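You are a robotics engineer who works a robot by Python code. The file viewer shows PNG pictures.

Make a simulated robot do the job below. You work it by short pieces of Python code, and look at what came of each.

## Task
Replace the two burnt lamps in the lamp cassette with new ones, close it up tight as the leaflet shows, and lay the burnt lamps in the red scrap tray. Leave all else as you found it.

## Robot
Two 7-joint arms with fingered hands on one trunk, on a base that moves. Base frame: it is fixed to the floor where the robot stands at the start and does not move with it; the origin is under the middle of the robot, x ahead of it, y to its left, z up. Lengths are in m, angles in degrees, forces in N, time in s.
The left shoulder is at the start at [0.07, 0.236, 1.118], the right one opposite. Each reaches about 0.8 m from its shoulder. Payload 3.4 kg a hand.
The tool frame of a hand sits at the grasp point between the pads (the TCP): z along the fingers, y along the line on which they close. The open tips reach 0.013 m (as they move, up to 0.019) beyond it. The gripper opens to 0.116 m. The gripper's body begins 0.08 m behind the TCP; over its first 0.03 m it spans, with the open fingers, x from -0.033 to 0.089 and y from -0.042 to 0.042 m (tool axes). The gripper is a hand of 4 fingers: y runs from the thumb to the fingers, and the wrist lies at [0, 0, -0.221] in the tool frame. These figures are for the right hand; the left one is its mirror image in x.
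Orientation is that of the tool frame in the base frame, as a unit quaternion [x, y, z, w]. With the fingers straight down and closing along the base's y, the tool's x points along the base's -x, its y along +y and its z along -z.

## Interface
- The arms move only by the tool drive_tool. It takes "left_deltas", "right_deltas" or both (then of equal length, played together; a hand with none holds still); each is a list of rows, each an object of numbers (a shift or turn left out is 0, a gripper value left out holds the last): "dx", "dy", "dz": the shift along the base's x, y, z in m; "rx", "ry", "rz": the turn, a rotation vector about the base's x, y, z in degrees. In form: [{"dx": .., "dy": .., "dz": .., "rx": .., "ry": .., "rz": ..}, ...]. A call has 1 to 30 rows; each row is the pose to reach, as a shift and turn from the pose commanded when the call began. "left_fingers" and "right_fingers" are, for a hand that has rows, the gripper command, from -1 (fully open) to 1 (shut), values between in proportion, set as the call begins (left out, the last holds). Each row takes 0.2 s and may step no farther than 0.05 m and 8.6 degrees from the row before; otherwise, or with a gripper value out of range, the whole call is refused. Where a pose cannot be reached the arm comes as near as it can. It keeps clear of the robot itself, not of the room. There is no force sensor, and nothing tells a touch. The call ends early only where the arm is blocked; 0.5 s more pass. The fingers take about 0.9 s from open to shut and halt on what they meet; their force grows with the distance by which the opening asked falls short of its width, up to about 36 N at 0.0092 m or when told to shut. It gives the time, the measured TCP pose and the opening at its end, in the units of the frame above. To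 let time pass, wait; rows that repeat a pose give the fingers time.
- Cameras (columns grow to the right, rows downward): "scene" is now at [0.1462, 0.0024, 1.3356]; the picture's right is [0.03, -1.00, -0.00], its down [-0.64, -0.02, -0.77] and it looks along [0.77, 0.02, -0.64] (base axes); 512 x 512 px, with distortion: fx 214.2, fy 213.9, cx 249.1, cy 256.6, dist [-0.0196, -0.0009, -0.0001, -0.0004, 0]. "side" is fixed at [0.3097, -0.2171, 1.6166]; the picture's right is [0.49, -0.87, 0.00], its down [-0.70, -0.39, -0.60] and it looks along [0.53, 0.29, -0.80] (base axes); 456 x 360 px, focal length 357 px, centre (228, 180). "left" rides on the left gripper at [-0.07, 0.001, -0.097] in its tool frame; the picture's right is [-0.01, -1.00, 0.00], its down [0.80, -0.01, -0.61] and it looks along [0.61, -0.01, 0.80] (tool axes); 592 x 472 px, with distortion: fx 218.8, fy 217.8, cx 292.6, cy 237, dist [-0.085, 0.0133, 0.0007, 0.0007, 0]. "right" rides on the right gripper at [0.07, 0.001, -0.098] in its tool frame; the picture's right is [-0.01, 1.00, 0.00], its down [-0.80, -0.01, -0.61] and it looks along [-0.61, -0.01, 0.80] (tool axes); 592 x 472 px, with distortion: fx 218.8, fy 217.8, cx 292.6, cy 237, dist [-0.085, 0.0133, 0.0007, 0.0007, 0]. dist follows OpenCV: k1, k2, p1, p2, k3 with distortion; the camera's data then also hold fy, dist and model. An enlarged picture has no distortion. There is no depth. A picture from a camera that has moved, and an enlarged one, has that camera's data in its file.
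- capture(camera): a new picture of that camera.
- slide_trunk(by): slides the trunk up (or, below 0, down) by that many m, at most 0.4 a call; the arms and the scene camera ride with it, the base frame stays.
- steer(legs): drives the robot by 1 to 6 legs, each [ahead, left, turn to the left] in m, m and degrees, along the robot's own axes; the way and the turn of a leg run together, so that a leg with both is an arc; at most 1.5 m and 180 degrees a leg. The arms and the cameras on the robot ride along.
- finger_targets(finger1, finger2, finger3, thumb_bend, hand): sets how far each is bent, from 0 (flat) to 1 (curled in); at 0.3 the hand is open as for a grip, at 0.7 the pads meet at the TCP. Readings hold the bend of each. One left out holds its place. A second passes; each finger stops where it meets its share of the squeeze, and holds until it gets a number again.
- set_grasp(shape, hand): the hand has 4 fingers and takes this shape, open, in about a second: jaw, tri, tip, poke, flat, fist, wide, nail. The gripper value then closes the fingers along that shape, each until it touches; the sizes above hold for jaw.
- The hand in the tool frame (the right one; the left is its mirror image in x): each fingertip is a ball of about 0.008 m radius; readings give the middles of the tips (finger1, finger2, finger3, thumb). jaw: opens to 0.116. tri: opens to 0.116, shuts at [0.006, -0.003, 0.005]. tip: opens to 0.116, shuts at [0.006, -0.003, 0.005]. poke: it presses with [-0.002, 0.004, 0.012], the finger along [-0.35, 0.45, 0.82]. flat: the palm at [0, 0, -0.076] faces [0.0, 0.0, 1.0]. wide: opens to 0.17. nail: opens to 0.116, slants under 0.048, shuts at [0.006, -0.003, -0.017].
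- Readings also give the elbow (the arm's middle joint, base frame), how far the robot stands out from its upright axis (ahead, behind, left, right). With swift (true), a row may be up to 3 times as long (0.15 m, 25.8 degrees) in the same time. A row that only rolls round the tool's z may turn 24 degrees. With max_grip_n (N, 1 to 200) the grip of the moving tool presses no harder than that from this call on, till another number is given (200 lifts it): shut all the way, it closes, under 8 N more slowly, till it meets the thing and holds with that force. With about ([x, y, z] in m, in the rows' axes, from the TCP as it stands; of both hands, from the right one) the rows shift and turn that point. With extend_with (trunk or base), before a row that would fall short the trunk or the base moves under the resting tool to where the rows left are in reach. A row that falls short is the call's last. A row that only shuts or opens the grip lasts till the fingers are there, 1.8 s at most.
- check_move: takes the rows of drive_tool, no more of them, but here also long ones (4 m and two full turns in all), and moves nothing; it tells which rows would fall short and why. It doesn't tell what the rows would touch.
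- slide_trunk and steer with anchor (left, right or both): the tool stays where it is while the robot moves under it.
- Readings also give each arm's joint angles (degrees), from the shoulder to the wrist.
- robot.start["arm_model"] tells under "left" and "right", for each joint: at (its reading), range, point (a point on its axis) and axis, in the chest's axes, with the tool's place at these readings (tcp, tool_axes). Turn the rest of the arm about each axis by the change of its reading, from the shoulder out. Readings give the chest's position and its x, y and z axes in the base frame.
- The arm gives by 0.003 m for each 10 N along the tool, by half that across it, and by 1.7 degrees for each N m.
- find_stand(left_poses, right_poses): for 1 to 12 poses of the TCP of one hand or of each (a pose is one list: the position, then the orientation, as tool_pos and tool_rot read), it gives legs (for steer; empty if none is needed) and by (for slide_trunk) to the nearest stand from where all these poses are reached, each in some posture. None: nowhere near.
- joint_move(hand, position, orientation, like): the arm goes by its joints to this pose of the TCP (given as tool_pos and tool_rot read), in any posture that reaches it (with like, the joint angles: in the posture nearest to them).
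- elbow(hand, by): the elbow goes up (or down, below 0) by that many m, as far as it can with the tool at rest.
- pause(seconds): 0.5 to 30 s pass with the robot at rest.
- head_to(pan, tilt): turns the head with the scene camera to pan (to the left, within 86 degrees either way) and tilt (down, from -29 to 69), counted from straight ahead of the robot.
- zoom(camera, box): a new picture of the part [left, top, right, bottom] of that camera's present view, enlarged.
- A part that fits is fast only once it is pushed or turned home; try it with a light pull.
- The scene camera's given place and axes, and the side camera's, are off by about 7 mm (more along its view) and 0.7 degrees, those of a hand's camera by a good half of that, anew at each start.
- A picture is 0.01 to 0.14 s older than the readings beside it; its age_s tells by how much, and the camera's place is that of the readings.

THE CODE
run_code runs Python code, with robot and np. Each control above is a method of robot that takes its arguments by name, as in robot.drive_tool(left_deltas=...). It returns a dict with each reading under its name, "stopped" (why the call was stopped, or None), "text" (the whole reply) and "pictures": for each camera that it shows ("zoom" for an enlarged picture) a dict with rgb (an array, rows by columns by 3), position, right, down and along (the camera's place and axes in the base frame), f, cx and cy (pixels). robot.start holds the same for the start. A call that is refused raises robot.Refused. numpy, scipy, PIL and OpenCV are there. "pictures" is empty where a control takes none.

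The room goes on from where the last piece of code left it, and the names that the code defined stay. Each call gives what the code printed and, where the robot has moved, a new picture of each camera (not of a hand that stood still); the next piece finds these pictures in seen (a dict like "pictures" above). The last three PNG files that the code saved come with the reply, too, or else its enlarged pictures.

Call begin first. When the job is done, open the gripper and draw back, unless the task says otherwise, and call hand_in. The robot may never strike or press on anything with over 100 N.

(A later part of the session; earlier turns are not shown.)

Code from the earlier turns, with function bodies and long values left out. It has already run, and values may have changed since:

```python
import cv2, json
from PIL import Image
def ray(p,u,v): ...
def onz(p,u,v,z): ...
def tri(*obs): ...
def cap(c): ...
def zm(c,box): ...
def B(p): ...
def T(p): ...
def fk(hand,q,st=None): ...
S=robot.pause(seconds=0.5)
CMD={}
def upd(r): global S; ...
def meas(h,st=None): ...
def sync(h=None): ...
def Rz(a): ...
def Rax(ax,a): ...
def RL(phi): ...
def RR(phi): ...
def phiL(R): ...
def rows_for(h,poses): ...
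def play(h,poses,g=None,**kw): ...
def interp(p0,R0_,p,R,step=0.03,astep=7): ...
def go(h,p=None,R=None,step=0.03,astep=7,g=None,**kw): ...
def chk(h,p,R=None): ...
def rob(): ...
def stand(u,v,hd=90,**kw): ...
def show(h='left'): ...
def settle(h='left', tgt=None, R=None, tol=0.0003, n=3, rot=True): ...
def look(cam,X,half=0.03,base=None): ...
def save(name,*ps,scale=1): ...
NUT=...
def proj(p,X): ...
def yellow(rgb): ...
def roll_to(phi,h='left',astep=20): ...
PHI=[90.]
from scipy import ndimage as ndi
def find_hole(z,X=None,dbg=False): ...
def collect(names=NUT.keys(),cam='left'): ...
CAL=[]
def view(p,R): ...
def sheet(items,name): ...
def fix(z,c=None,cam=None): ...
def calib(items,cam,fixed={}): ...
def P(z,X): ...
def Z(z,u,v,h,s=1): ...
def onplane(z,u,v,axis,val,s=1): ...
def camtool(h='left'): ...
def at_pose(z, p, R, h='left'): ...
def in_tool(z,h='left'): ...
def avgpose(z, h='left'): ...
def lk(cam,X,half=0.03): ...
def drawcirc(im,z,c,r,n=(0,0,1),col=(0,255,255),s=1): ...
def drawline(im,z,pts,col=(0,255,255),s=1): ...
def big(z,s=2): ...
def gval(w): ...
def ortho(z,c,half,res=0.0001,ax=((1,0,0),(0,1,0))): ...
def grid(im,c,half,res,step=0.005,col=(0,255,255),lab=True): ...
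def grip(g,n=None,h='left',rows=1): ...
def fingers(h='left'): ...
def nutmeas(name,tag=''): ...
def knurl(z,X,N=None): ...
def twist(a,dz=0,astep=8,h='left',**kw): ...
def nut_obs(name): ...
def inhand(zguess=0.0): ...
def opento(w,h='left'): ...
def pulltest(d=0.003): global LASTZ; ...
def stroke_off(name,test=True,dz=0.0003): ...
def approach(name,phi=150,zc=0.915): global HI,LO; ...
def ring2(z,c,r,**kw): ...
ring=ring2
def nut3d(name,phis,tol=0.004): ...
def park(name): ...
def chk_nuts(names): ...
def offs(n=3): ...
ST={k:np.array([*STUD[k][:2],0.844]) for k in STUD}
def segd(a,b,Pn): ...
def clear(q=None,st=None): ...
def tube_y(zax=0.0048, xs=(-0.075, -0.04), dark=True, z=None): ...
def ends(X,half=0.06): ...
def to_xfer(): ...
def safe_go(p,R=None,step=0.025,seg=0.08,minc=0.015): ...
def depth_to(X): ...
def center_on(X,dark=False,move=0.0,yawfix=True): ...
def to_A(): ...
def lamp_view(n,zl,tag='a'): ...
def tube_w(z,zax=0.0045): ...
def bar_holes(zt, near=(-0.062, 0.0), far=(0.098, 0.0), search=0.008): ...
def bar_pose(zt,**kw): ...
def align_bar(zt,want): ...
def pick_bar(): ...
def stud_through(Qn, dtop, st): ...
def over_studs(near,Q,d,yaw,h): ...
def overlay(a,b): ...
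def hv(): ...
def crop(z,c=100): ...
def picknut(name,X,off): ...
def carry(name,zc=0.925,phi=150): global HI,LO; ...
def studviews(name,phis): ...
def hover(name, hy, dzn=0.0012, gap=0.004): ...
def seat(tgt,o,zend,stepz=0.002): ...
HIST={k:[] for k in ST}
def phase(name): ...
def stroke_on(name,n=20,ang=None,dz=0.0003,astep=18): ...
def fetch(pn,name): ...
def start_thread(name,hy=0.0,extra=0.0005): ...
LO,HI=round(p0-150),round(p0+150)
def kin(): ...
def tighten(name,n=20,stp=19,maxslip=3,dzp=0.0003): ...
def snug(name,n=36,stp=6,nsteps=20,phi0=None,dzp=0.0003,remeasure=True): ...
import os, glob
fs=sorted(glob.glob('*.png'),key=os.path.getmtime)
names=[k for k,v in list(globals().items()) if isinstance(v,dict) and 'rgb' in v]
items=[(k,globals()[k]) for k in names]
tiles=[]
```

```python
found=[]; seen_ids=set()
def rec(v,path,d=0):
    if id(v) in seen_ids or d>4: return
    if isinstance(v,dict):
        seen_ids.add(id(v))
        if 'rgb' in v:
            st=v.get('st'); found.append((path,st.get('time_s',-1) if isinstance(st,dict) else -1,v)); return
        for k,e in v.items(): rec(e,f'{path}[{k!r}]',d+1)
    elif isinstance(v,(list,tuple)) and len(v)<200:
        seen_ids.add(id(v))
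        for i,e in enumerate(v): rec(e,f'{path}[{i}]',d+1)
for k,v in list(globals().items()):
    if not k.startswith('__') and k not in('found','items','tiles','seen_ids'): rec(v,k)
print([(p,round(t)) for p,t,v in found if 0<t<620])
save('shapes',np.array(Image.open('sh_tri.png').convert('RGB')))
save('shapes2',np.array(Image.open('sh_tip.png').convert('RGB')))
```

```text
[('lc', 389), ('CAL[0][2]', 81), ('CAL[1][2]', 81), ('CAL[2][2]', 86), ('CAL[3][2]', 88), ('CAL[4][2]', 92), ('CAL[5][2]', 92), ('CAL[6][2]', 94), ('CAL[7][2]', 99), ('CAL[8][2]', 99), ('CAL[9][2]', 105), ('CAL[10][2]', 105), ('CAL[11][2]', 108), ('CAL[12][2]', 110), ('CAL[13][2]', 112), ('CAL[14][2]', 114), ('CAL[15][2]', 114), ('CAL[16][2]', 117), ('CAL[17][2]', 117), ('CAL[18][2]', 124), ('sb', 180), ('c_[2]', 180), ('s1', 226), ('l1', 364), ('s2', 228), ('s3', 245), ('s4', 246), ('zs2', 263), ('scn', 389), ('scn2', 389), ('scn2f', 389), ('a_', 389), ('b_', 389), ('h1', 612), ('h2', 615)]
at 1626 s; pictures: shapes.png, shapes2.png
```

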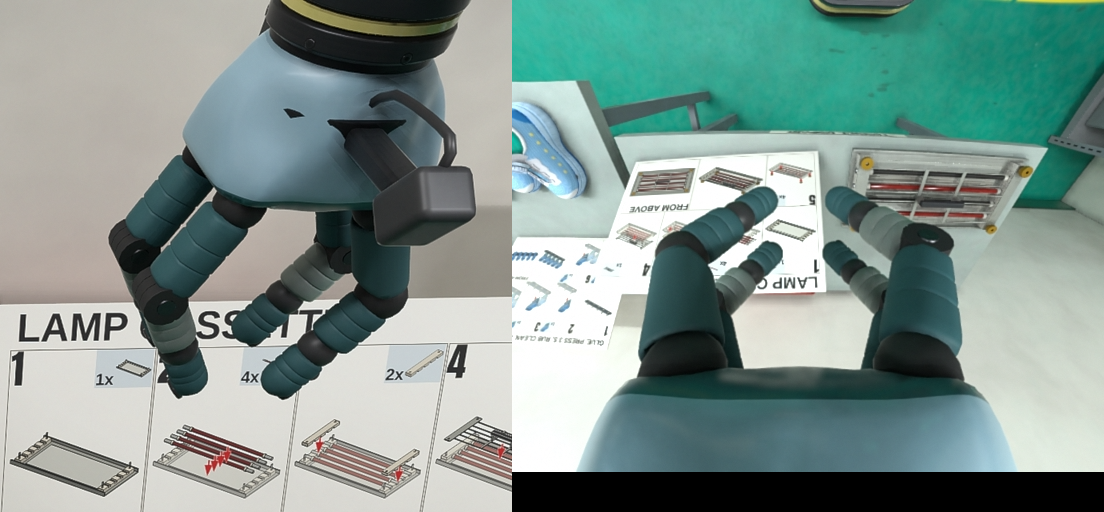

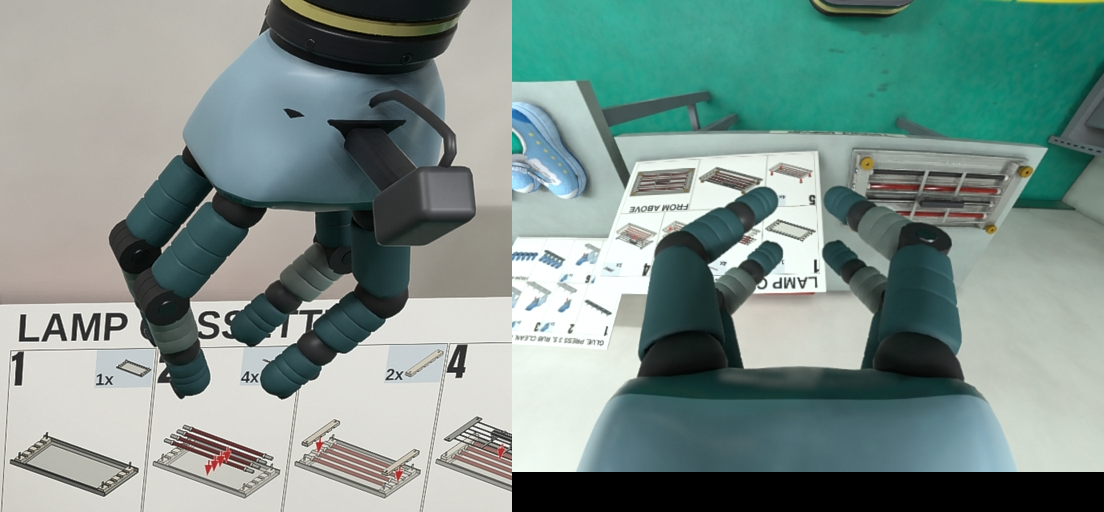

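```python
print([(c[0],c[1] if not isinstance(c[1],np.ndarray) else c[1].round(1)) for c in CAL])
def holeview(z,X0):
    X,sc_,v=ring(z,X0,0.0034,search=0.008)
    cam=T(z['position']); d=X-cam; hdir=d[:2]/np.linalg.norm(d[:2]); ratio=np.linalg.norm(d[:2])/-d[2]
    im=ortho(z,X,0.005,0.00003125).astype(np.float32)
    ang=np.degrees(np.arctan2(-hdir[1],-hdir[0]))  # direction toward the camera
    M=cv2.getRotationMatrix2D((159.5,159.5),90-ang,1); im=cv2.warpAffine(im,M,(320,320))
    im=np.clip((im/255)**0.6*255*1.3,0,255).astype(np.uint8)
    return im,ratio,sc_,X
tiles=[]
for c in CAL:
    z=c[2]
    try:
        p,R=avgpose(z); zz=at_pose(z,p,R,'left'); nm=c[0] if c[0] in ST else min(ST,key=lambda k:np.linalg.norm(ST[k][:2]-p[:2]))
        im,ratio,sc_,X=holeview(zz,np.array([*ST[nm][:2],0.8493]))
    except Exception as e:
        print('err',e); continue
    im=im.copy(); cv2.putText(im,f"{nm} t{z['st']['time_s']:.0f} r{ratio:.3f} s{sc_:.2f}",(2,14),cv2.FONT_HERSHEY_SIMPLEX,0.5,(0,255,255),1); tiles.append(im)
z=lk('left',NUT['BR'],0.008); im,ratio,sc_,X=holeview(z,NUT['BR']); im=im.copy(); cv2.putText(im,f"NOW r{ratio:.3f} s{sc_:.2f}",(2,14),cv2.FONT_HERSHEY_SIMPLEX,0.5,(0,255,255),1); tiles.append(im)
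while len(tiles)%5: tiles.append(np.zeros_like(tiles[0]))
save('holes',np.vstack([np.hstack(tiles[i:i+5]) for i in range(0,len(tiles),5)]))
```

```text
[('left', 'FL'), ('left', 'BL'), ('left', 'BL'), ('left', 'BL'), ('left', 'FL'), ('left', 'BL'), ('left', 'FL'), ('left', 'FL'), ('left', 'BL'), ('left', 'FL'), ('left', 'BL'), ('left', 'FL'), ('left', 'FL'), ('left', 'FL'), ('left', 'FL'), ('left', 'BL'), ('left', 'FL'), ('left', 'BL'), ('left', 'BL')]
at 1626 s; pictures: holes.png
```

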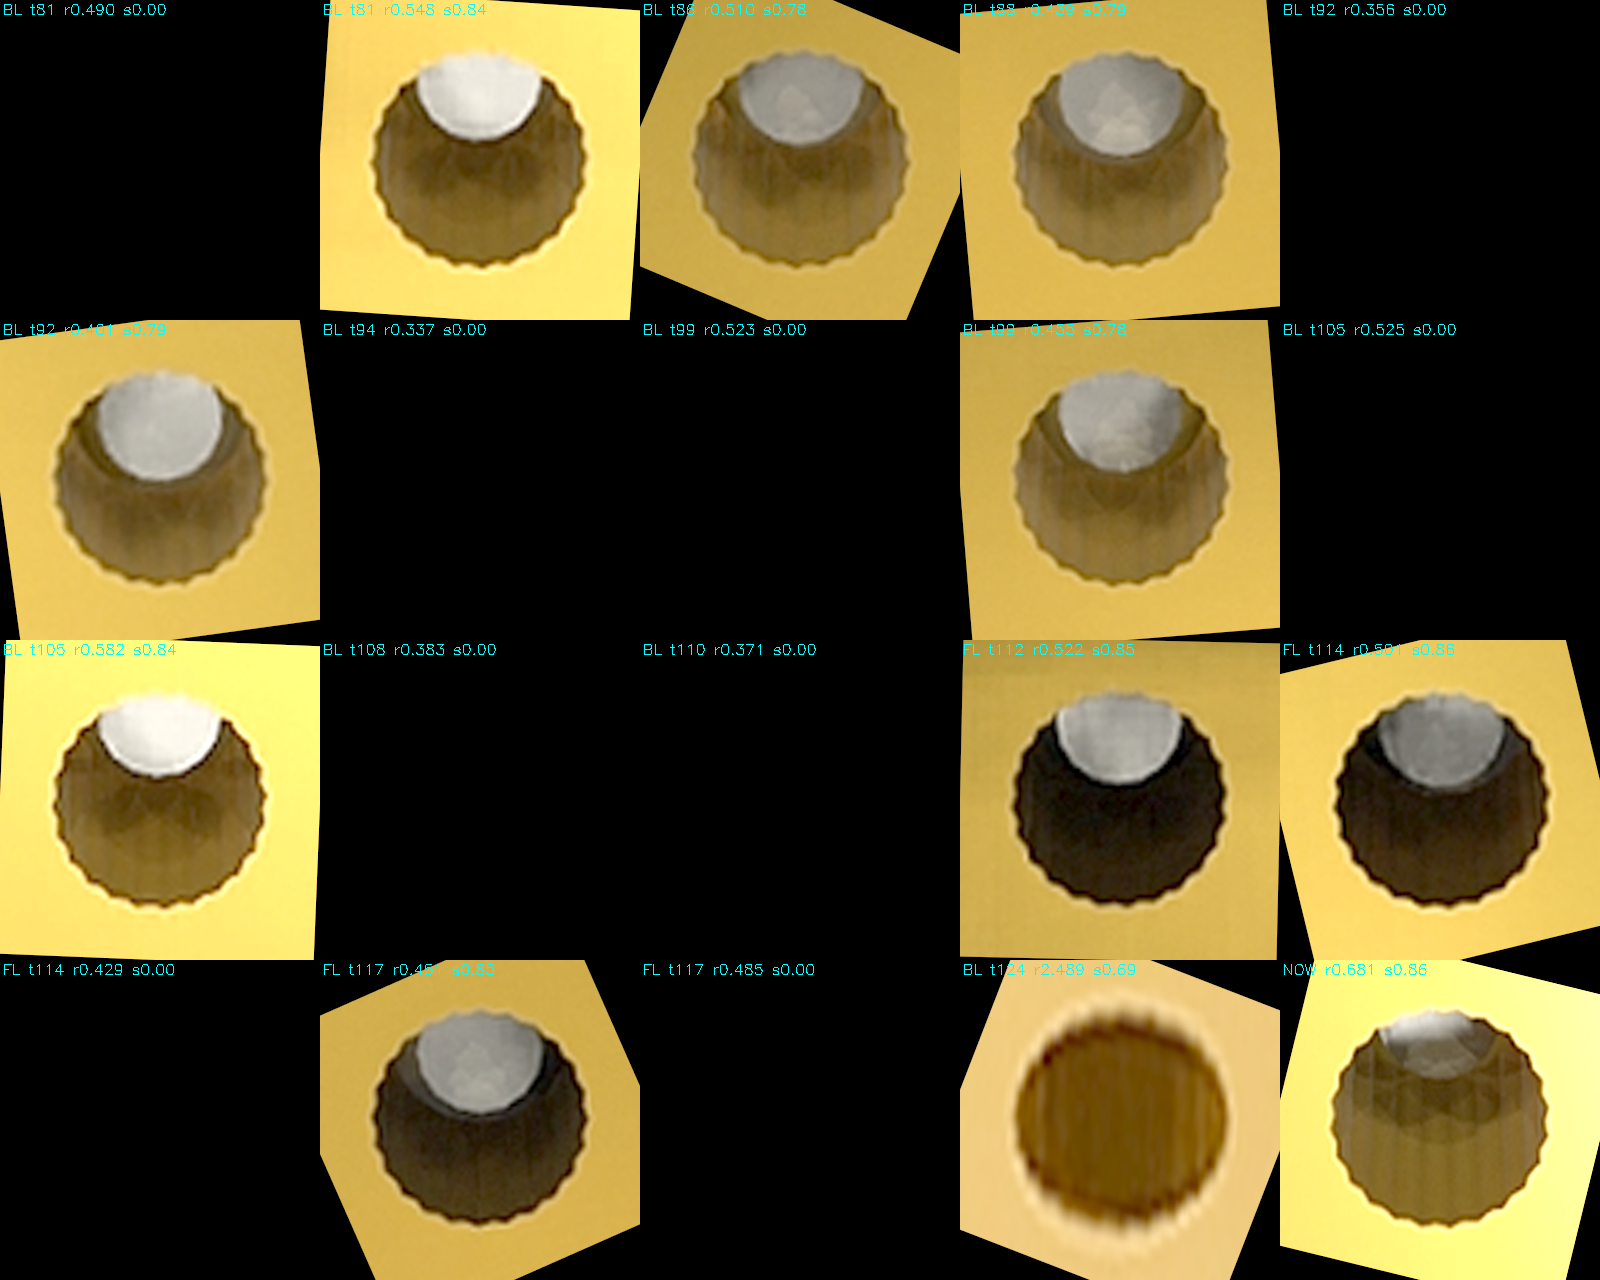

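```python
from scipy.optimize import least_squares
def depth(z,X0,dbg=False):
    X,sc_,v=ring(z,X0,0.0034,search=0.008)
    cam=T(z['position']); res=0.00003125; im=ortho(z,X,0.005,res).astype(np.float32); c0=159.5
    # refine hole centre from the yellow edge (far half and sides)
    yel=cv2.GaussianBlur(im[...,0]-im[...,2],(0,0),1.5)
    th=np.radians(np.arange(0,360,2.)); rs=np.arange(90,126,0.25)
    pr=ndi.map_coordinates(yel,[c0-np.outer(np.sin(th),rs),c0+np.outer(np.cos(th),rs)],order=1)
    g=np.gradient(pr,axis=1); w=np.clip(g-0.5*g.max(1,keepdims=True),0,None); re=(w*rs).sum(1)/np.maximum(w.sum(1),1e-6)
    A=np.c_[np.ones_like(th),np.cos(th),np.sin(th)]; co=least_squares(lambda q:A@q-re,[108,0,0],loss='soft_l1').x
    hx,hy=c0+co[1],c0-co[2]
    d=X-cam; Hh=-d[2]; L=np.linalg.norm(d[:2]); e=-d[:2]/L; e=np.array([e[0],-e[1]])   # image direction toward the camera
    blue=cv2.GaussianBlur(im[...,2],(0,0),1.2); gy,gx=np.gradient(blue)
    best=[]; ds=np.arange(0.0035,0.008,0.00001); a=np.radians(np.arange(-60,61,4.)); a0=np.arctan2(-e[1],-e[0])
    for dd in ds:
        s=Hh/(Hh+dd); cx,cy=np.array([hx,hy])+e*(L*(1-s))/res; r=0.00202*s/res
        px,py=cx+r*np.cos(a0+a),cy+r*np.sin(a0+a)
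        best.append(-(ndi.map_coordinates(gx,[py,px],order=1)*np.cos(a0+a)+ndi.map_coordinates(gy,[py,px],order=1)*np.sin(a0+a)).mean())
    best=np.array(best); w=np.clip(best-0.7*best.max(),0,None); dd=(w*ds).sum()/w.sum()
    return round(dd*1000,2),round(L/Hh,3),round(float(best.max()),1),round(sc_,2)
for c in CAL[:-1]:
    z=c[2]; p,R=avgpose(z); zz=at_pose(z,p,R,'left'); nm=c[1]
    if np.linalg.norm(ST[nm][:2]-p[:2])<0.08: print(nm,round(z['st']['time_s']),depth(zz,np.array([*ST[nm][:2],0.8493])))
def depths(name,phis,h=0.05):
    p0=CMD['left'][0].copy(); go('left',[p0[0],p0[1],NUT[name][2]+h],step=0.015); out=[]
    for phi in phis:
        if abs(phi-PHI[0])>0.1: twist(phi-PHI[0],astep=22)
        upd(robot.pause(seconds=0.5)); z=lk('left',NUT[name],0.008); out.append(depth(z,NUT[name]))
    print(name,'stud depth',[tuple(float(x) for x in o) for o in out],'mean %.2f'%np.mean([o[0] for o in out])); return np.mean([o[0] for o in out])
depths('BR',[0,90,180,260])
```

```text
BL 81 (np.float64(4.95), np.float64(0.548), 20.0, 0.84)
BL 86 (np.float64(4.97), np.float64(0.51), 8.7, 0.78)
BL 88 (np.float64(4.99), np.float64(0.439), 9.4, 0.79)
BL 92 (np.float64(5.0), np.float64(0.401), 12.5, 0.79)
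BL 99 (np.float64(4.97), np.float64(0.455), 7.8, 0.78)
BL 105 (np.float64(4.95), np.float64(0.582), 25.1, 0.84)
FL 112 (np.float64(4.94), np.float64(0.522), 13.6, 0.85)
FL 114 (np.float64(4.94), np.float64(0.501), 7.6, 0.86)
FL 117 (np.float64(4.96), np.float64(0.451), 11.1, 0.85)
BR stud depth [(4.89, 0.442, 6.4, 0.82), (4.91, 0.465, 9.6, 0.85), (4.97, 0.454, 1.1, 0.78), (4.91, 0.451, 4.4, 0.81)] mean 4.92
at 1636 s; pictures: scene, left, side, 2818_zoom.png, 2822_zoom.png, 2826_zoom.png
```

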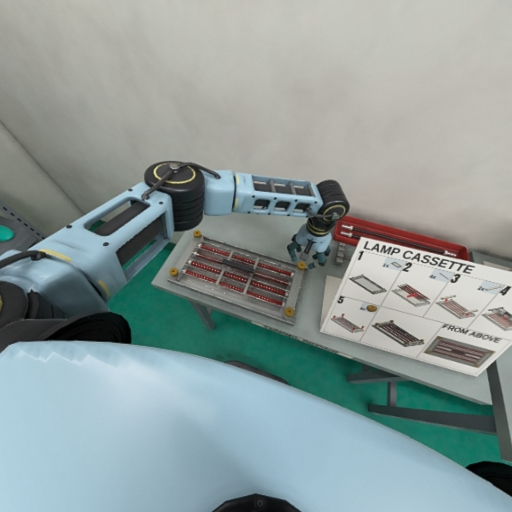

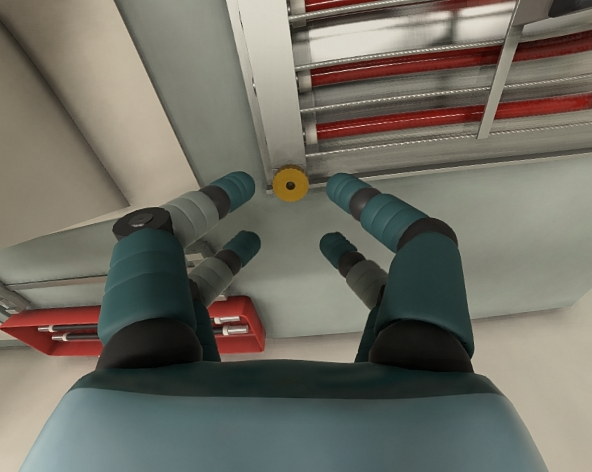

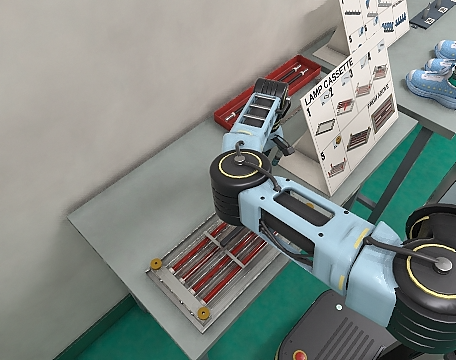

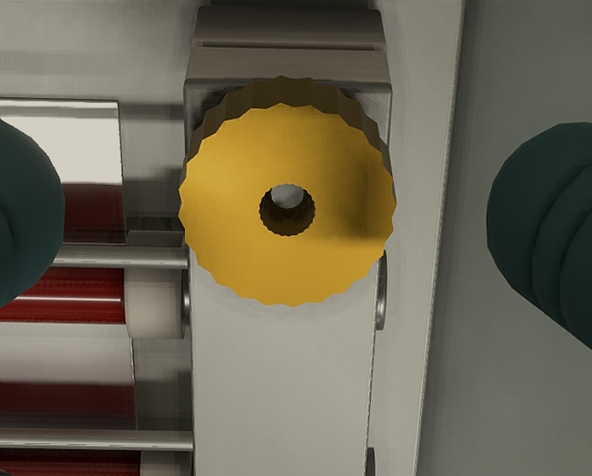

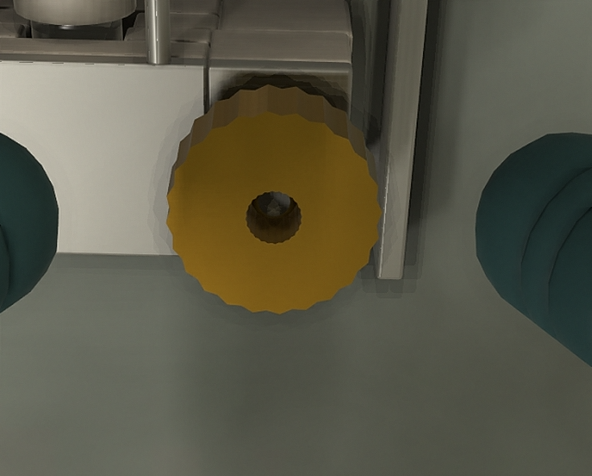

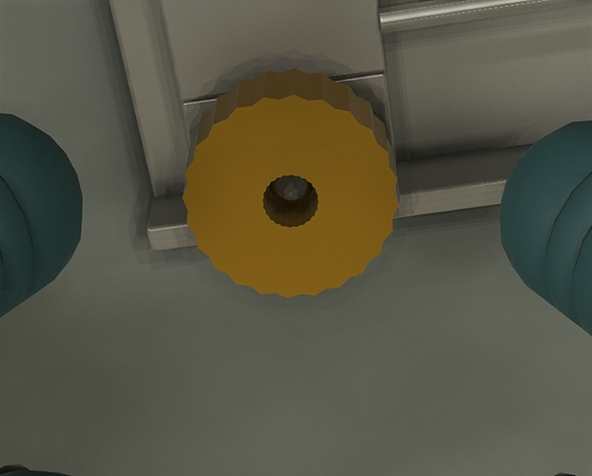

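```python
def goto(name):
    global LO,HI
    go('left',[*CMD['left'][0][:2],0.915],step=0.02); twist(150-PHI[0],astep=20); opento(0.035)
    go('left',[*NUT[name][:2],0.915],RL(150)); go('left',NUT[name]+[0,0,0.05],step=0.015)
    p0=PHI[0]-S['left_joint angles'][6]; LO,HI=round(p0-145),round(p0+145); print('range',LO,HI); show()
def rundown(name):
    goto(name); d=depths(name,[LO+30,LO+120,LO+210]); left=(d-4.96)*360; print('degrees to go',round(left))
    go('left',NUT[name]+[0,0,0.003],step=0.012)
    while left>60:
        a=min(HI-LO,left+30); stroke_on(name,n=20,ang=a); left-=a*0.93
    return depths(name,[PHI[0],PHI[0]+90 if PHI[0]+90<HI else PHI[0]-90,HI-40])
rundown('FL'); show(); save('t4',lk('left',NUT['FL'],0.02))
```

```text
range -5 285
left pos [0.0704 0.0418 0.8999] err mm [-0.7484  1.7498 -1.0741] rot err [0.13 0.1  0.12] phi 150.1 open 0.0347 q [81.1, 89.7, -106.0, 126.6, -105.7, 70.1, 10.1] elbow [-0.0925 -0.1958  1.2315] t 1644.1
FL stud depth [(7.71, 0.446, 1.8, 0.79), (6.43, 0.46, 6.3, 0.75), (6.37, 0.461, 2.8, 0.76)] mean 6.84
degrees to go 676
FL 3d [0.0717 0.0405 0.8507] res [0.3 0.1 0.2] sc [0.79, 0.82, 0.78] meas-cmd [-0.7  0.9 -1.1] nut-tcp [ 1.4 -0.5 -2.1]
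open 0.0 bend [0.7, 0.72, 0.71, 0.7] tips [[-19.0, 9.0, 3.2], [19.3, 3.9, 5.6], [18.4, -5.9, 4.4], [-19.2, -2.0, 4.4]]
   knurl (np.float64(2.6), np.float64(0.087), 511) (np.float64(7.6), np.float64(0.101), 570) change 5.0 if it followed 10.0
FL 3d [0.0713 0.0401 0.8499] res [0.7 0.7 1.1] sc [0.79, 0.79, 0.77] meas-cmd [-1.1  0.4 -1.8] nut-tcp [0.3 0.4 0.4]
open 0.0 bend [0.71, 0.72, 0.73, 0.73] tips [[-19.0, 4.8, 5.4], [19.2, 4.4, 2.7], [19.0, -2.4, 3.0], [-19.2, -0.2, 1.6]]
   knurl (np.float64(7.7), np.float64(0.083), 514) (np.float64(1.2), np.float64(0.099), 544) change 8.5 if it followed 10.0
FL 3d [0.0715 0.0407 0.8498] res [0.4 0.4 0.1] sc [0.79, 0.82, 0.79] meas-cmd [-1.3  0.7 -1.7] nut-tcp [0.3 0.2 0.2]
open 0.0 bend [0.71, 0.73, 0.71, 0.71] tips [[-18.9, 6.0, 4.6], [19.5, 1.7, 2.6], [19.1, -4.7, 4.2], [-19.0, -0.4, 2.3]]
   knurl (np.float64(1.3), np.float64(0.088), 509) (np.float64(4.5), np.float64(0.075), 494) change 3.2 if it followed 13.8
FL stud depth [(5.01, 0.459, 8.2, 0.78), (4.8, 0.455, 1.1, 0.76), (5.02, 0.454, 6.6, 0.78)] mean 4.94
left pos [0.0708 0.0391 0.8971] err mm [-1.949  -0.6828 -2.6992] rot err [-0.16  0.01  0.35] phi -114.6 open 0.0362 q [23.5, 89.0, -49.1, 126.3, -106.6, 70.3, 105.3] elbow [-0.0893 -0.1978  1.2305] t 1702.3
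at 1702 s; pictures: scene, left, side, t4.png
```

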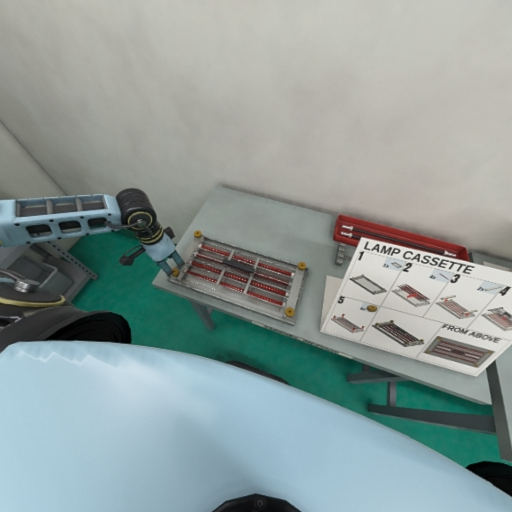

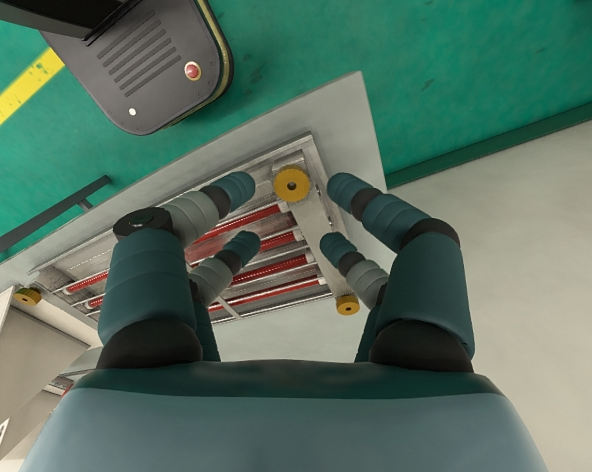

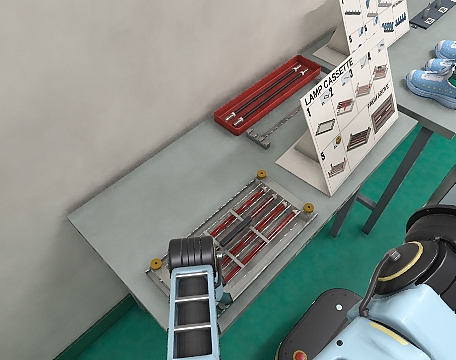

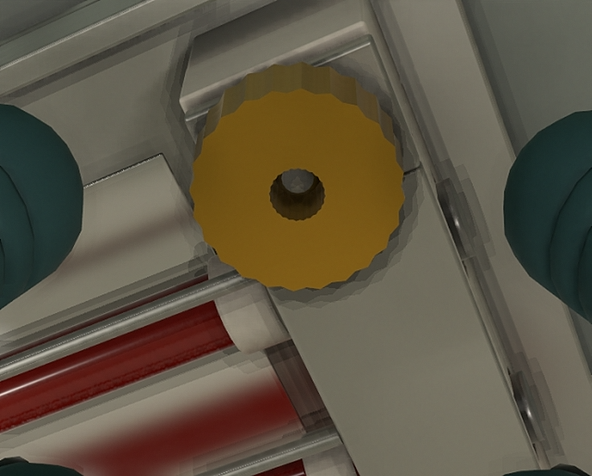

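```python
def depths(name,phis,h=0.05):
    p0=CMD['left'][0].copy(); go('left',[p0[0],p0[1],NUT[name][2]+h],step=0.015); out=[]
    for phi in phis:
        if abs(phi-PHI[0])>0.1: twist(phi-PHI[0],astep=22)
        upd(robot.pause(seconds=0.5)); z=lk('left',NUT[name],0.008); out.append(depth(z,NUT[name]))
    w=np.array([o[2] for o in out]); w=np.where(w>0.4*w.max(),w,0); m=(w*np.array([o[0] for o in out])).sum()/w.sum()
    print(name,'stud depth',[tuple(float(x) for x in o[:3]) for o in out],'mean %.2f'%m); return m
NUT['FL'][2]=0.8493
go('left',NUT['FL']+[0,0,0.003],step=0.012)
snug('FL',nsteps=24)
depths('FL',[PHI[0],155,245]); show(); save('t5',lk('left',NUT['FL'],0.02))
```

```text
FL 3d [0.0717 0.04   0.8493] res [0.2 0.6 0.6] sc [0.8, 0.77, 0.79] meas-cmd [-0.4  0.  -1.2] nut-tcp [ 0.6 -0.5 -1.9]
open 0.0 bend [0.72, 0.7, 0.73, 0.73] tips [[-19.1, 2.7, 3.7], [18.7, 9.5, 2.8], [19.5, -1.2, 3.6], [-19.0, -4.2, 2.6]]
open 0.0033 bend [0.72, 0.69, 0.79, 0.84] tips [[-19.4, 3.1, 4.2], [19.1, 10.4, 3.3], [18.4, 8.1, -4.5], [-19.3, 3.7, -2.8]]
   nut turned per step [0.7, 0.9, 5.4, 4.4, 5.4, 5.8, 5.7, 5.9, 5.3, 5.8, 5.5, 5.1, 3.9, -0.4, 0.8, -0.3, 0.0, 0.0, -0.1, -0.7, 2.8, 1.6, -1.8, -4.2] sum 57.5
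   turned hand 144 knurl 4.4 2.8 cw change mod 15: 1.6
FL stud depth [(4.92, 0.452, 6.8), (4.9, 0.46, 3.6), (4.92, 0.455, 7.2)] mean 4.92
left pos [0.0711 0.0416 0.8969] err mm [-0.7707  1.4461 -2.3753] rot err [ 0.16 -0.01 -0.16] phi -115.2 open 0.0365 q [26.0, 89.4, -51.1, 126.3, -106.2, 70.2, 104.8] elbow [-0.0892 -0.1942  1.2277] t 1739.3
at 1739 s; pictures: scene, side, t5.png
```

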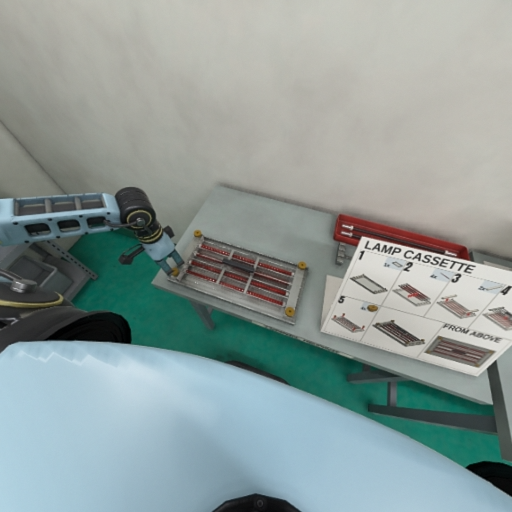

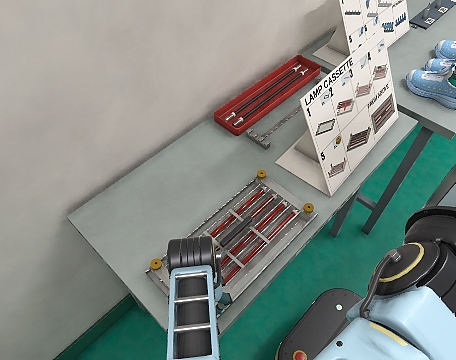

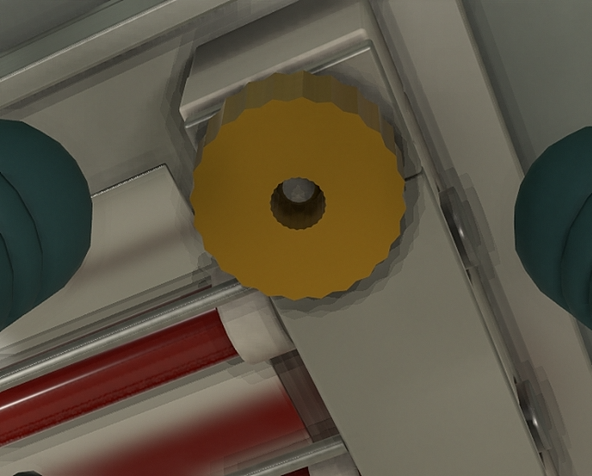

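```python
def elbow_up(zmin=1.17):
    ze=S['left_elbow'][2]
    if ze<zmin:
        pc=CMD['left']; upd(robot.elbow(hand='left',by=float(min(0.08,1.2-ze)))); play('left',[pc]*2); show()
def rundown(name):
    global LO,HI
    goto(name); elbow_up(); p0=PHI[0]-S['left_joint angles'][6]; LO,HI=round(p0-145),round(p0+145)
    d=depths(name,[LO+210,LO+120,LO+30]); left=(d-4.96)*360; print('degrees to go',round(left))
    go('left',NUT[name]+[0,0,0.003],step=0.012)
    while left>50:
        a=min(HI-LO,left+20); stroke_on(name,n=20,ang=a); left-=a*0.93
    NUT[name][2]=0.8493
    return depths(name,[PHI[0],PHI[0]+90 if PHI[0]+90<HI else PHI[0]-90,HI-40])
d=rundown('BL'); show(); save('t6',lk('left',NUT['BL'],0.02))
```

```text
range 11 301
left pos [0.0704 0.1998 0.9013] err mm [-2.11   -0.3166  0.8   ] rot err [-0.    0.    0.27] phi 150.3 open 0.0365 q [43.7, 55.2, -47.8, 88.3, -114.4, 90.6, -6.1] elbow [-0.0279 -0.0894  1.1317] t 1744.8
left pos [0.0703 0.1998 0.9013] err mm [-2.2064 -0.3429  0.8   ] rot err [ 0.11 -0.01  0.27] phi 150.3 open 0.0365 q [74.0, 61.6, -89.6, 88.5, -97.4, 76.0, -1.8] elbow [-0.0411 -0.0747  1.2009] t 1746.6
BL stud depth [(6.46, 0.456, 5.2), (6.51, 0.463, 10.4), (6.37, 0.452, 2.5)] mean 6.49
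degrees to go 552
BL 3d [0.073  0.2005 0.8512] res [0.6 0.3 0.4] sc [0.82, 0.78, 0.79] meas-cmd [-0.8  1.3 -1.4] nut-tcp [ 1.3 -1.  -0.9]
open 0.0 bend [0.72, 0.72, 0.73, 0.72] tips [[-19.5, 3.9, 2.9], [19.5, 4.1, 4.0], [19.5, -2.9, 3.0], [-19.3, -2.5, 2.9]]
   knurl (np.float64(13.8), np.float64(0.095), 611) (np.float64(7.6), np.float64(0.088), 533) change 8.8 if it followed 10.0
BL 3d [0.0733 0.2004 0.8499] res [0.1 0.5 0.5] sc [0.79, 0.74, 0.77] meas-cmd [-0.4  1.  -1.8] nut-tcp [ 0.2  0.4 -0.4]
open 0.0 bend [0.69, 0.77, 0.7, 0.76] tips [[-18.6, 9.0, 5.0], [19.5, -4.1, -1.8], [18.3, -8.5, 6.4], [-19.3, 5.4, -1.0]]
   knurl (np.float64(7.8), np.float64(0.095), 486) (np.float64(9.3), np.float64(0.094), 524) change 1.5 if it followed 10.0
BL stud depth [(5.09, 0.455, 11.2), (5.11, 0.452, 17.6), (5.12, 0.456, 7.4)] mean 5.11
left pos [0.0726 0.1999 0.8986] err mm [-0.8032  0.5967 -0.7   ] rot err [-0.25  0.24  0.15] phi -102.9 open 0.0363 q [72.1, 61.3, -87.6, 88.6, -98.6, 76.6, 105.6] elbow [-0.0434 -0.0757  1.1957] t 1791.4
at 1791 s; pictures: scene, left, side, t6.png
```

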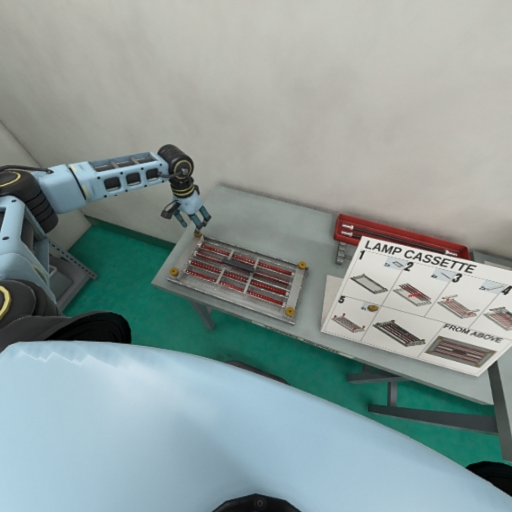

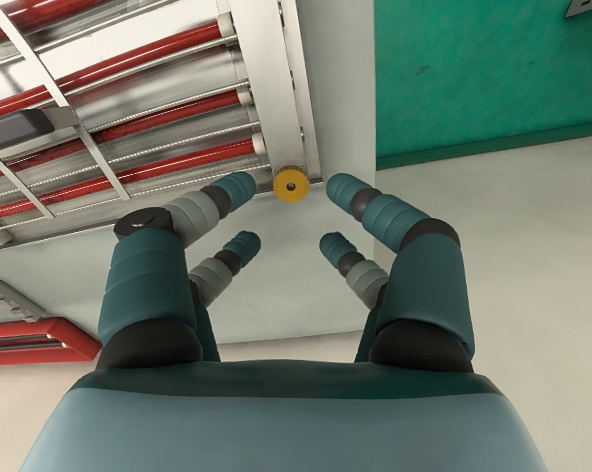

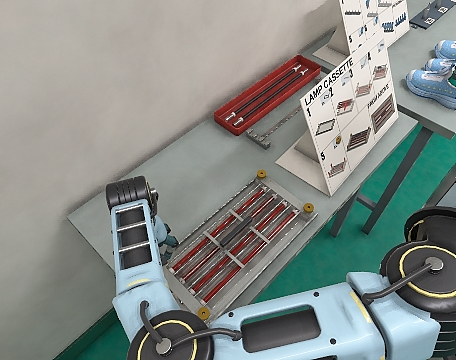

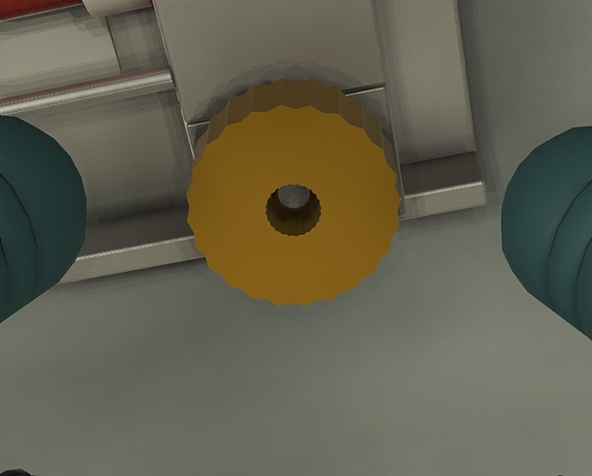

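```python
go('left',NUT['BL']+[0,0,0.003],step=0.012)
snug('BL',nsteps=26)
depths('BL',[PHI[0],PHI[0]-90,PHI[0]+90]); show(); save('t7',lk('left',NUT['BL'],0.02))
```

```text
BL 3d [0.0732 0.2001 0.85  ] res [0.3 0.5 0.7] sc [0.79, 0.8, 0.79] meas-cmd [-0.7  0.4 -1.3] nut-tcp [ 0.9 -0.7 -1. ]
open 0.0001 bend [0.71, 0.72, 0.73, 0.7] tips [[-19.4, 5.0, 5.0], [18.8, 4.7, 3.5], [18.6, -0.5, 2.9], [-18.7, -3.4, 3.6]]
open 0.0001 bend [0.71, 0.72, 0.73, 0.75] tips [[-19.3, 5.5, 4.7], [19.2, 3.9, 2.2], [18.5, -3.1, 2.9], [-19.2, 0.2, 1.1]]
   nut turned per step [2.3, 5.7, 5.2, 6.1, 6.1, 5.4, 6.1, 6.0, 5.8, 6.7, 5.5, 6.0, 5.4, 5.9, 5.3, 5.9, 5.8, 5.6, 4.0, 5.7, 2.8, -0.4, 0.1, 0.3, 0.7, 4.7] sum 118.7
   turned hand 156 knurl 9.3 10.4 cw change mod 15: 13.9
BL stud depth [(4.88, 0.455, 15.4), (4.86, 0.456, 11.2), (4.92, 0.451, 12.1)] mean 4.89
left pos [0.0726 0.2014 0.8978] err mm [-1.1772  1.6131 -2.2336] rot err [ 0.14 -0.09  0.29] phi -168.7 open 0.0341 q [73.8, 61.3, -90.2, 88.5, -97.5, 75.2, 39.7] elbow [-0.041  -0.0742  1.2008] t 1833.9
at 1834 s; pictures: scene, left, side, t7.png
```

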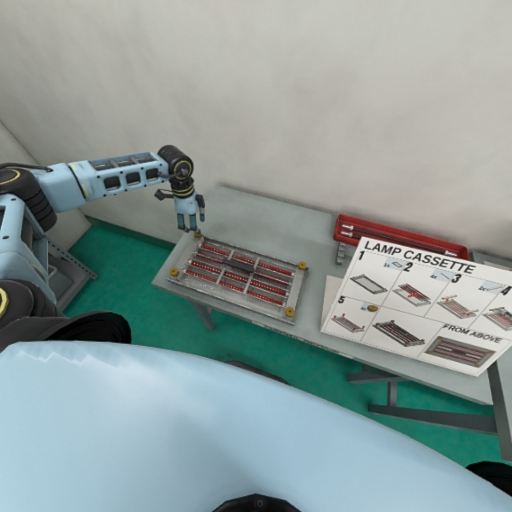

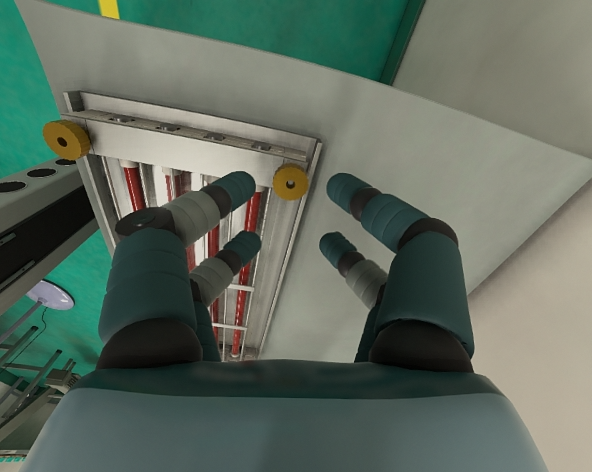

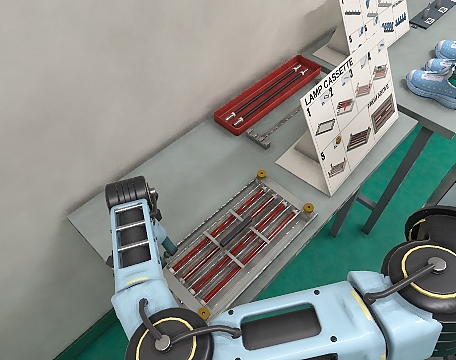

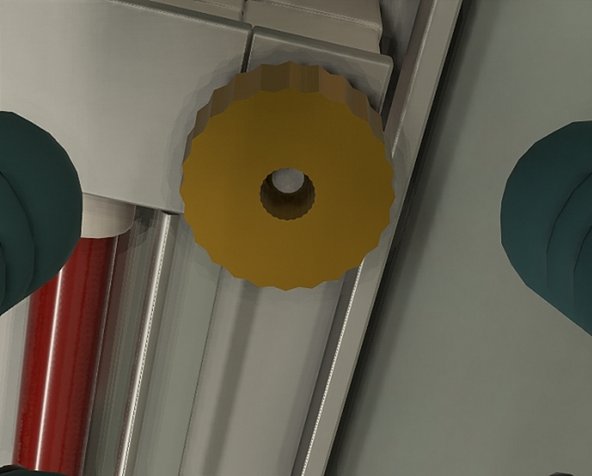

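```python
d=rundown('FR'); show()
go('left',NUT['FR']+[0,0,0.003],step=0.012)
snug('FR',nsteps=28)
depths('FR',[PHI[0],PHI[0]-80,PHI[0]+90]); show(); save('t8',lk('left',NUT['FR'],0.02))
```

```text
range -59 231
left pos [0.4402 0.0379 0.8953] err mm [-0.8798  0.5799 -5.0681] rot err [-0.24 -0.08  0.27] phi 150.3 open 0.0341 q [70.6, 16.3, -95.5, 108.2, -111.1, 85.6, 64.0] elbow [0.1383 0.0318 1.1512] t 1841.3
left pos [0.4403 0.0377 0.8953] err mm [-0.8271  0.387  -5.0681] rot err [-0.24 -0.08  0.27] phi 150.3 open 0.0341 q [81.8, 14.1, -105.9, 107.9, -103.5, 75.5, 67.0] elbow [0.1475 0.0439 1.1984] t 1842.6
FR stud depth [(6.08, 0.462, 0.9), (6.49, 0.459, 7.0), (6.45, 0.447, 6.1)] mean 6.47
degrees to go 544
FR 3d [0.4418 0.0368 0.8505] res [0.5 0.4 0.6] sc [0.78, 0.79, 0.79] meas-cmd [ 0.   1.1 -1.6] nut-tcp [ 0.7 -1.5 -1.3]
open 0.0001 bend [0.71, 0.73, 0.72, 0.71] tips [[-18.3, 4.2, 6.0], [18.9, 1.5, 2.4], [18.5, -4.1, 3.2], [-18.8, -1.2, 2.7]]
   knurl (np.float64(4.5), np.float64(0.096), 530) (np.float64(11.8), np.float64(0.092), 524) change 7.3 if it followed 10.0
FR 3d [0.4411 0.0361 0.8506] res [0.5 0.3 0.2] sc [0.77, 0.73, 0.78] meas-cmd [-1.2  0.1 -1.8] nut-tcp [0.9 0.1 0.9]
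open 0.0 bend [0.71, 0.72, 0.71, 0.71] tips [[-19.3, 6.2, 3.8], [18.7, 5.1, 2.7], [19.6, -6.8, 4.1], [-18.8, -4.3, 3.2]]
   knurl (np.float64(11.9), np.float64(0.092), 542) (np.float64(4.0), np.float64(0.092), 526) change 7.1 if it followed 10.0
FR stud depth [(5.0, 0.462, 10.3), (4.81, 0.468, 18.9), (4.95, 0.451, 1.2)] mean 4.88
left pos [0.4414 0.038  0.898 ] err mm [-1.071   1.4698 -1.3   ] rot err [0.11 0.02 0.19] phi -171.8 open 0.0347 q [83.1, 13.6, -106.5, 108.3, -102.6, 75.1, 105.8] elbow [0.1446 0.0439 1.2038] t 1886.0
FR 3d [0.4413 0.037  0.8495] res [0.4 0.  0.4] sc [0.79, 0.85, 0.78] meas-cmd [-1.2  1.3 -1.3] nut-tcp [ 1.2 -0.9 -1.5]
open 0.0 bend [0.72, 0.72, 0.73, 0.73] tips [[-19.1, 3.1, 3.4], [19.0, 2.9, 4.2], [19.1, -2.8, 3.3], [-19.3, -1.5, 2.8]]
open 0.0 bend [0.7, 0.71, 0.76, 0.78] tips [[-18.2, 7.0, 5.0], [19.2, 6.2, 6.2], [19.5, 3.4, -0.6], [-19.1, 5.2, -2.1]]
   nut turned per step [4.1, 6.1, 5.1, 6.0, 5.8, 6.3, 4.6, 8.1, 1.1, -2.0, 7.5, 7.5, 7.9, 0.3, 0.3, 0.1, 0.5, 2.3, 8.3, -1.7, 5.8, 4.5, 4.3, 4.0, 1.1, -0.2, 0.4, -0.2] sum 97.9
   turned hand 168 knurl 3.9 0.2 cw change mod 15: 3.7
FR stud depth [(5.09, 0.449, 21.1), (4.88, 0.457, 9.4), (4.88, 0.449, 5.1)] mean 5.03
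left pos [0.4425 0.0364 0.8981] err mm [ 0.0108  0.8994 -1.4243] rot err [-0.16 -0.31  0.08] phi 110.1 open 0.0346 q [92.1, 10.3, -114.5, 108.2, -95.7, 66.2, 29.1] elbow [0.1615 0.048  1.2449] t 1929.2
at 1929 s; pictures: scene, left, side, t8.png
```

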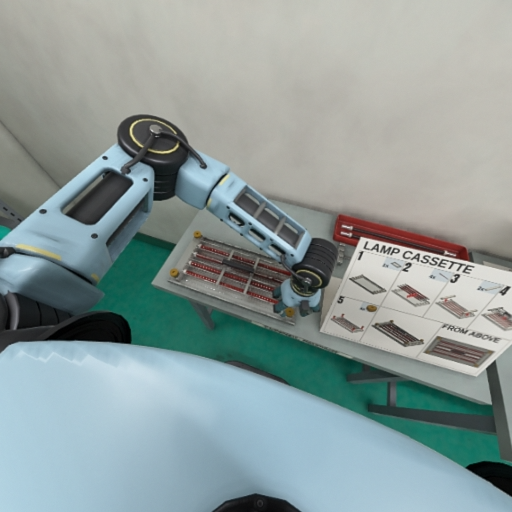

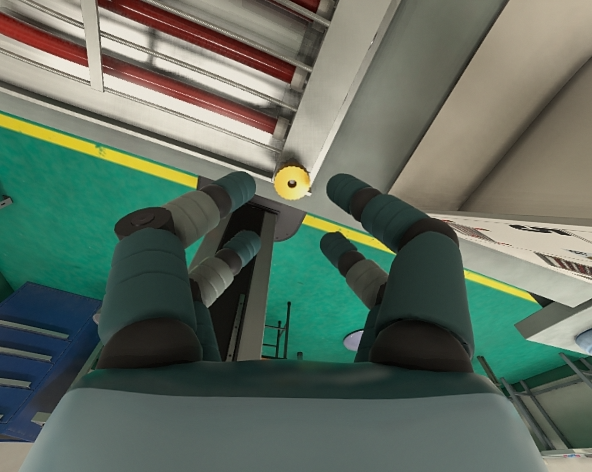

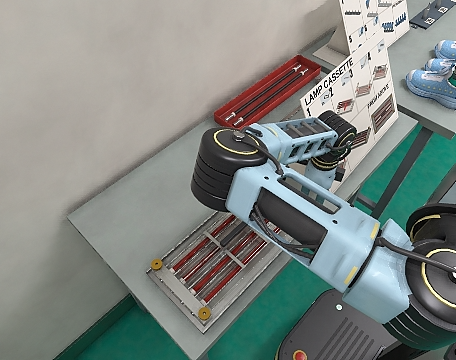

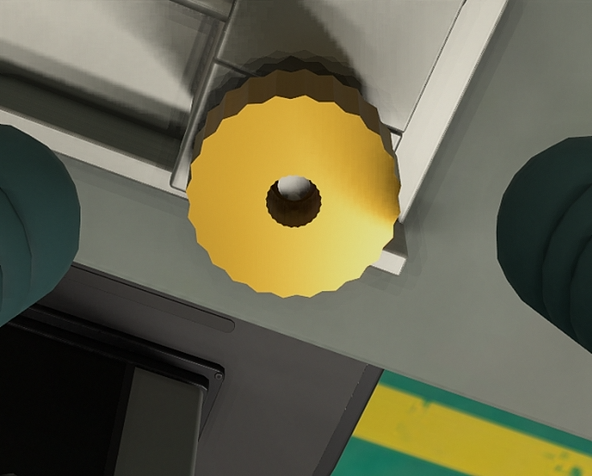

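```python
def pinch(name,phi0,nsteps=12,stp=5,n=36,stop=5):
    go('left',[*CMD['left'][0][:2],NUT[name][2]+0.025],step=0.012); opento(0.042)
    go('left',NUT[name]+[0,0,0.025],step=0.012)
    X,off=nut3d(name,[PHI[0],phi0-90 if abs(PHI[0]-phi0+90)>45 else phi0-170,phi0]); NUT[name]=np.array([X[0],X[1],0.8492])
    R=CMD['left'][1]; c=NUT[name]+[0,0,0.0008]-off; e=np.array([-0.019,0,0])
    go('left',c-R@e+[0,0,0.02],step=0.01); go('left',c-R@e,step=0.005); play('left',[CMD['left']]*2); upd(robot.pause(seconds=0.5))
    def ob():
        z=lk('left',NUT[name],0.02); X,sc_,v=ring(z,NUT[name],0.0034); p,Rm=z['pose']; return knurl(z,X,24),Rm.T@(X-p)*1000,X,z
    k0,t,X0,za=ob(); print('nut in tool',t.round(1),k0)
    grip(1,n,rows=3); upd(robot.pause(seconds=0.5)); fingers(); k,t,X,zb=ob(); print('gripped',t.round(1),k); prev=k[0]; log=[]; still=0
    for i in range(1,nsteps+1):
        Ri=Rz(-stp*i)@R; play('left',[(c-Ri@e,Ri)]*2); PHI[0]-=stp
        k,t,X,zc_=ob(); d=(prev-k[0]+5)%15-5; prev=k[0]; log.append(round(float(d),1)); still=still+1 if abs(d)<1 else 0
        if np.linalg.norm((X-X0)[:2])>0.003: print('moved',(X-X0)*1000); break
        if still>=stop: break
    fingers(); print('   nut turned per step',log,'sum %.1f'%sum(log),'in tool',t.round(1))
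    opento(0.042); k1,t,X,zd=ob(); print('   knurl',k0[0],k1[0],'cw change mod 15: %.1f'%((k0[0]-k1[0])%15),'nut moved',((X-X0)*1000).round(1))
    go('left',CMD['left'][0]+[0,0,0.025],step=0.012); go('left',NUT[name]+[0,0,0.025],step=0.012)
    return za,zb,zc_
pp=pinch('FR',180); save('u1',*pp); show()
```

```text
FR 3d [0.4422 0.0375 0.8491] res [0.4 0.7 0.6] sc [0.83, 0.83, 0.83] meas-cmd [-0.9  0.7 -1. ] nut-tcp [  1.9  -0.  -24.4]
nut in tool [-19.9   0.1   0.1] (np.float64(0.4), np.float64(0.104), 571)
open 0.0157 bend [0.65, 0.72, 0.72, 0.62] tips [[-19.8, 16.4, 3.1], [19.0, 4.4, 2.6], [19.1, -4.9, 2.9], [-18.3, -15.6, 2.9]]
gripped [-22.6   0.5  -1.7] (np.float64(0.5), np.float64(0.099), 393)
open 0.0155 bend [0.65, 0.72, 0.72, 0.63] tips [[-18.7, 15.8, 2.7], [19.0, 4.4, 2.6], [19.1, -4.9, 2.9], [-18.3, -16.0, 3.0]]
   nut turned per step [2.8, 4.7, 4.6, 5.1, 4.0, 5.4, 4.3, 2.9, 4.8, 2.7, 8.2, 3.5] sum 53.0 in tool [-23.9   0.   -1.4]
   knurl 0.4 8.8 cw change mod 15: 6.6 nut moved [0.3 0.3 0. ]
left pos [0.4433 0.0381 0.8728] err mm [ 1.0321  0.6603 -1.4   ] rot err [ 0.17 -0.19  0.25] phi 120.3 open 0.0416 q [89.3, 9.4, -116.1, 106.1, -98.8, 64.9, 39.3] elbow [0.1638 0.0492 1.2254] t 1954.2
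at 1954 s; pictures: scene, left, side, u1.png
```

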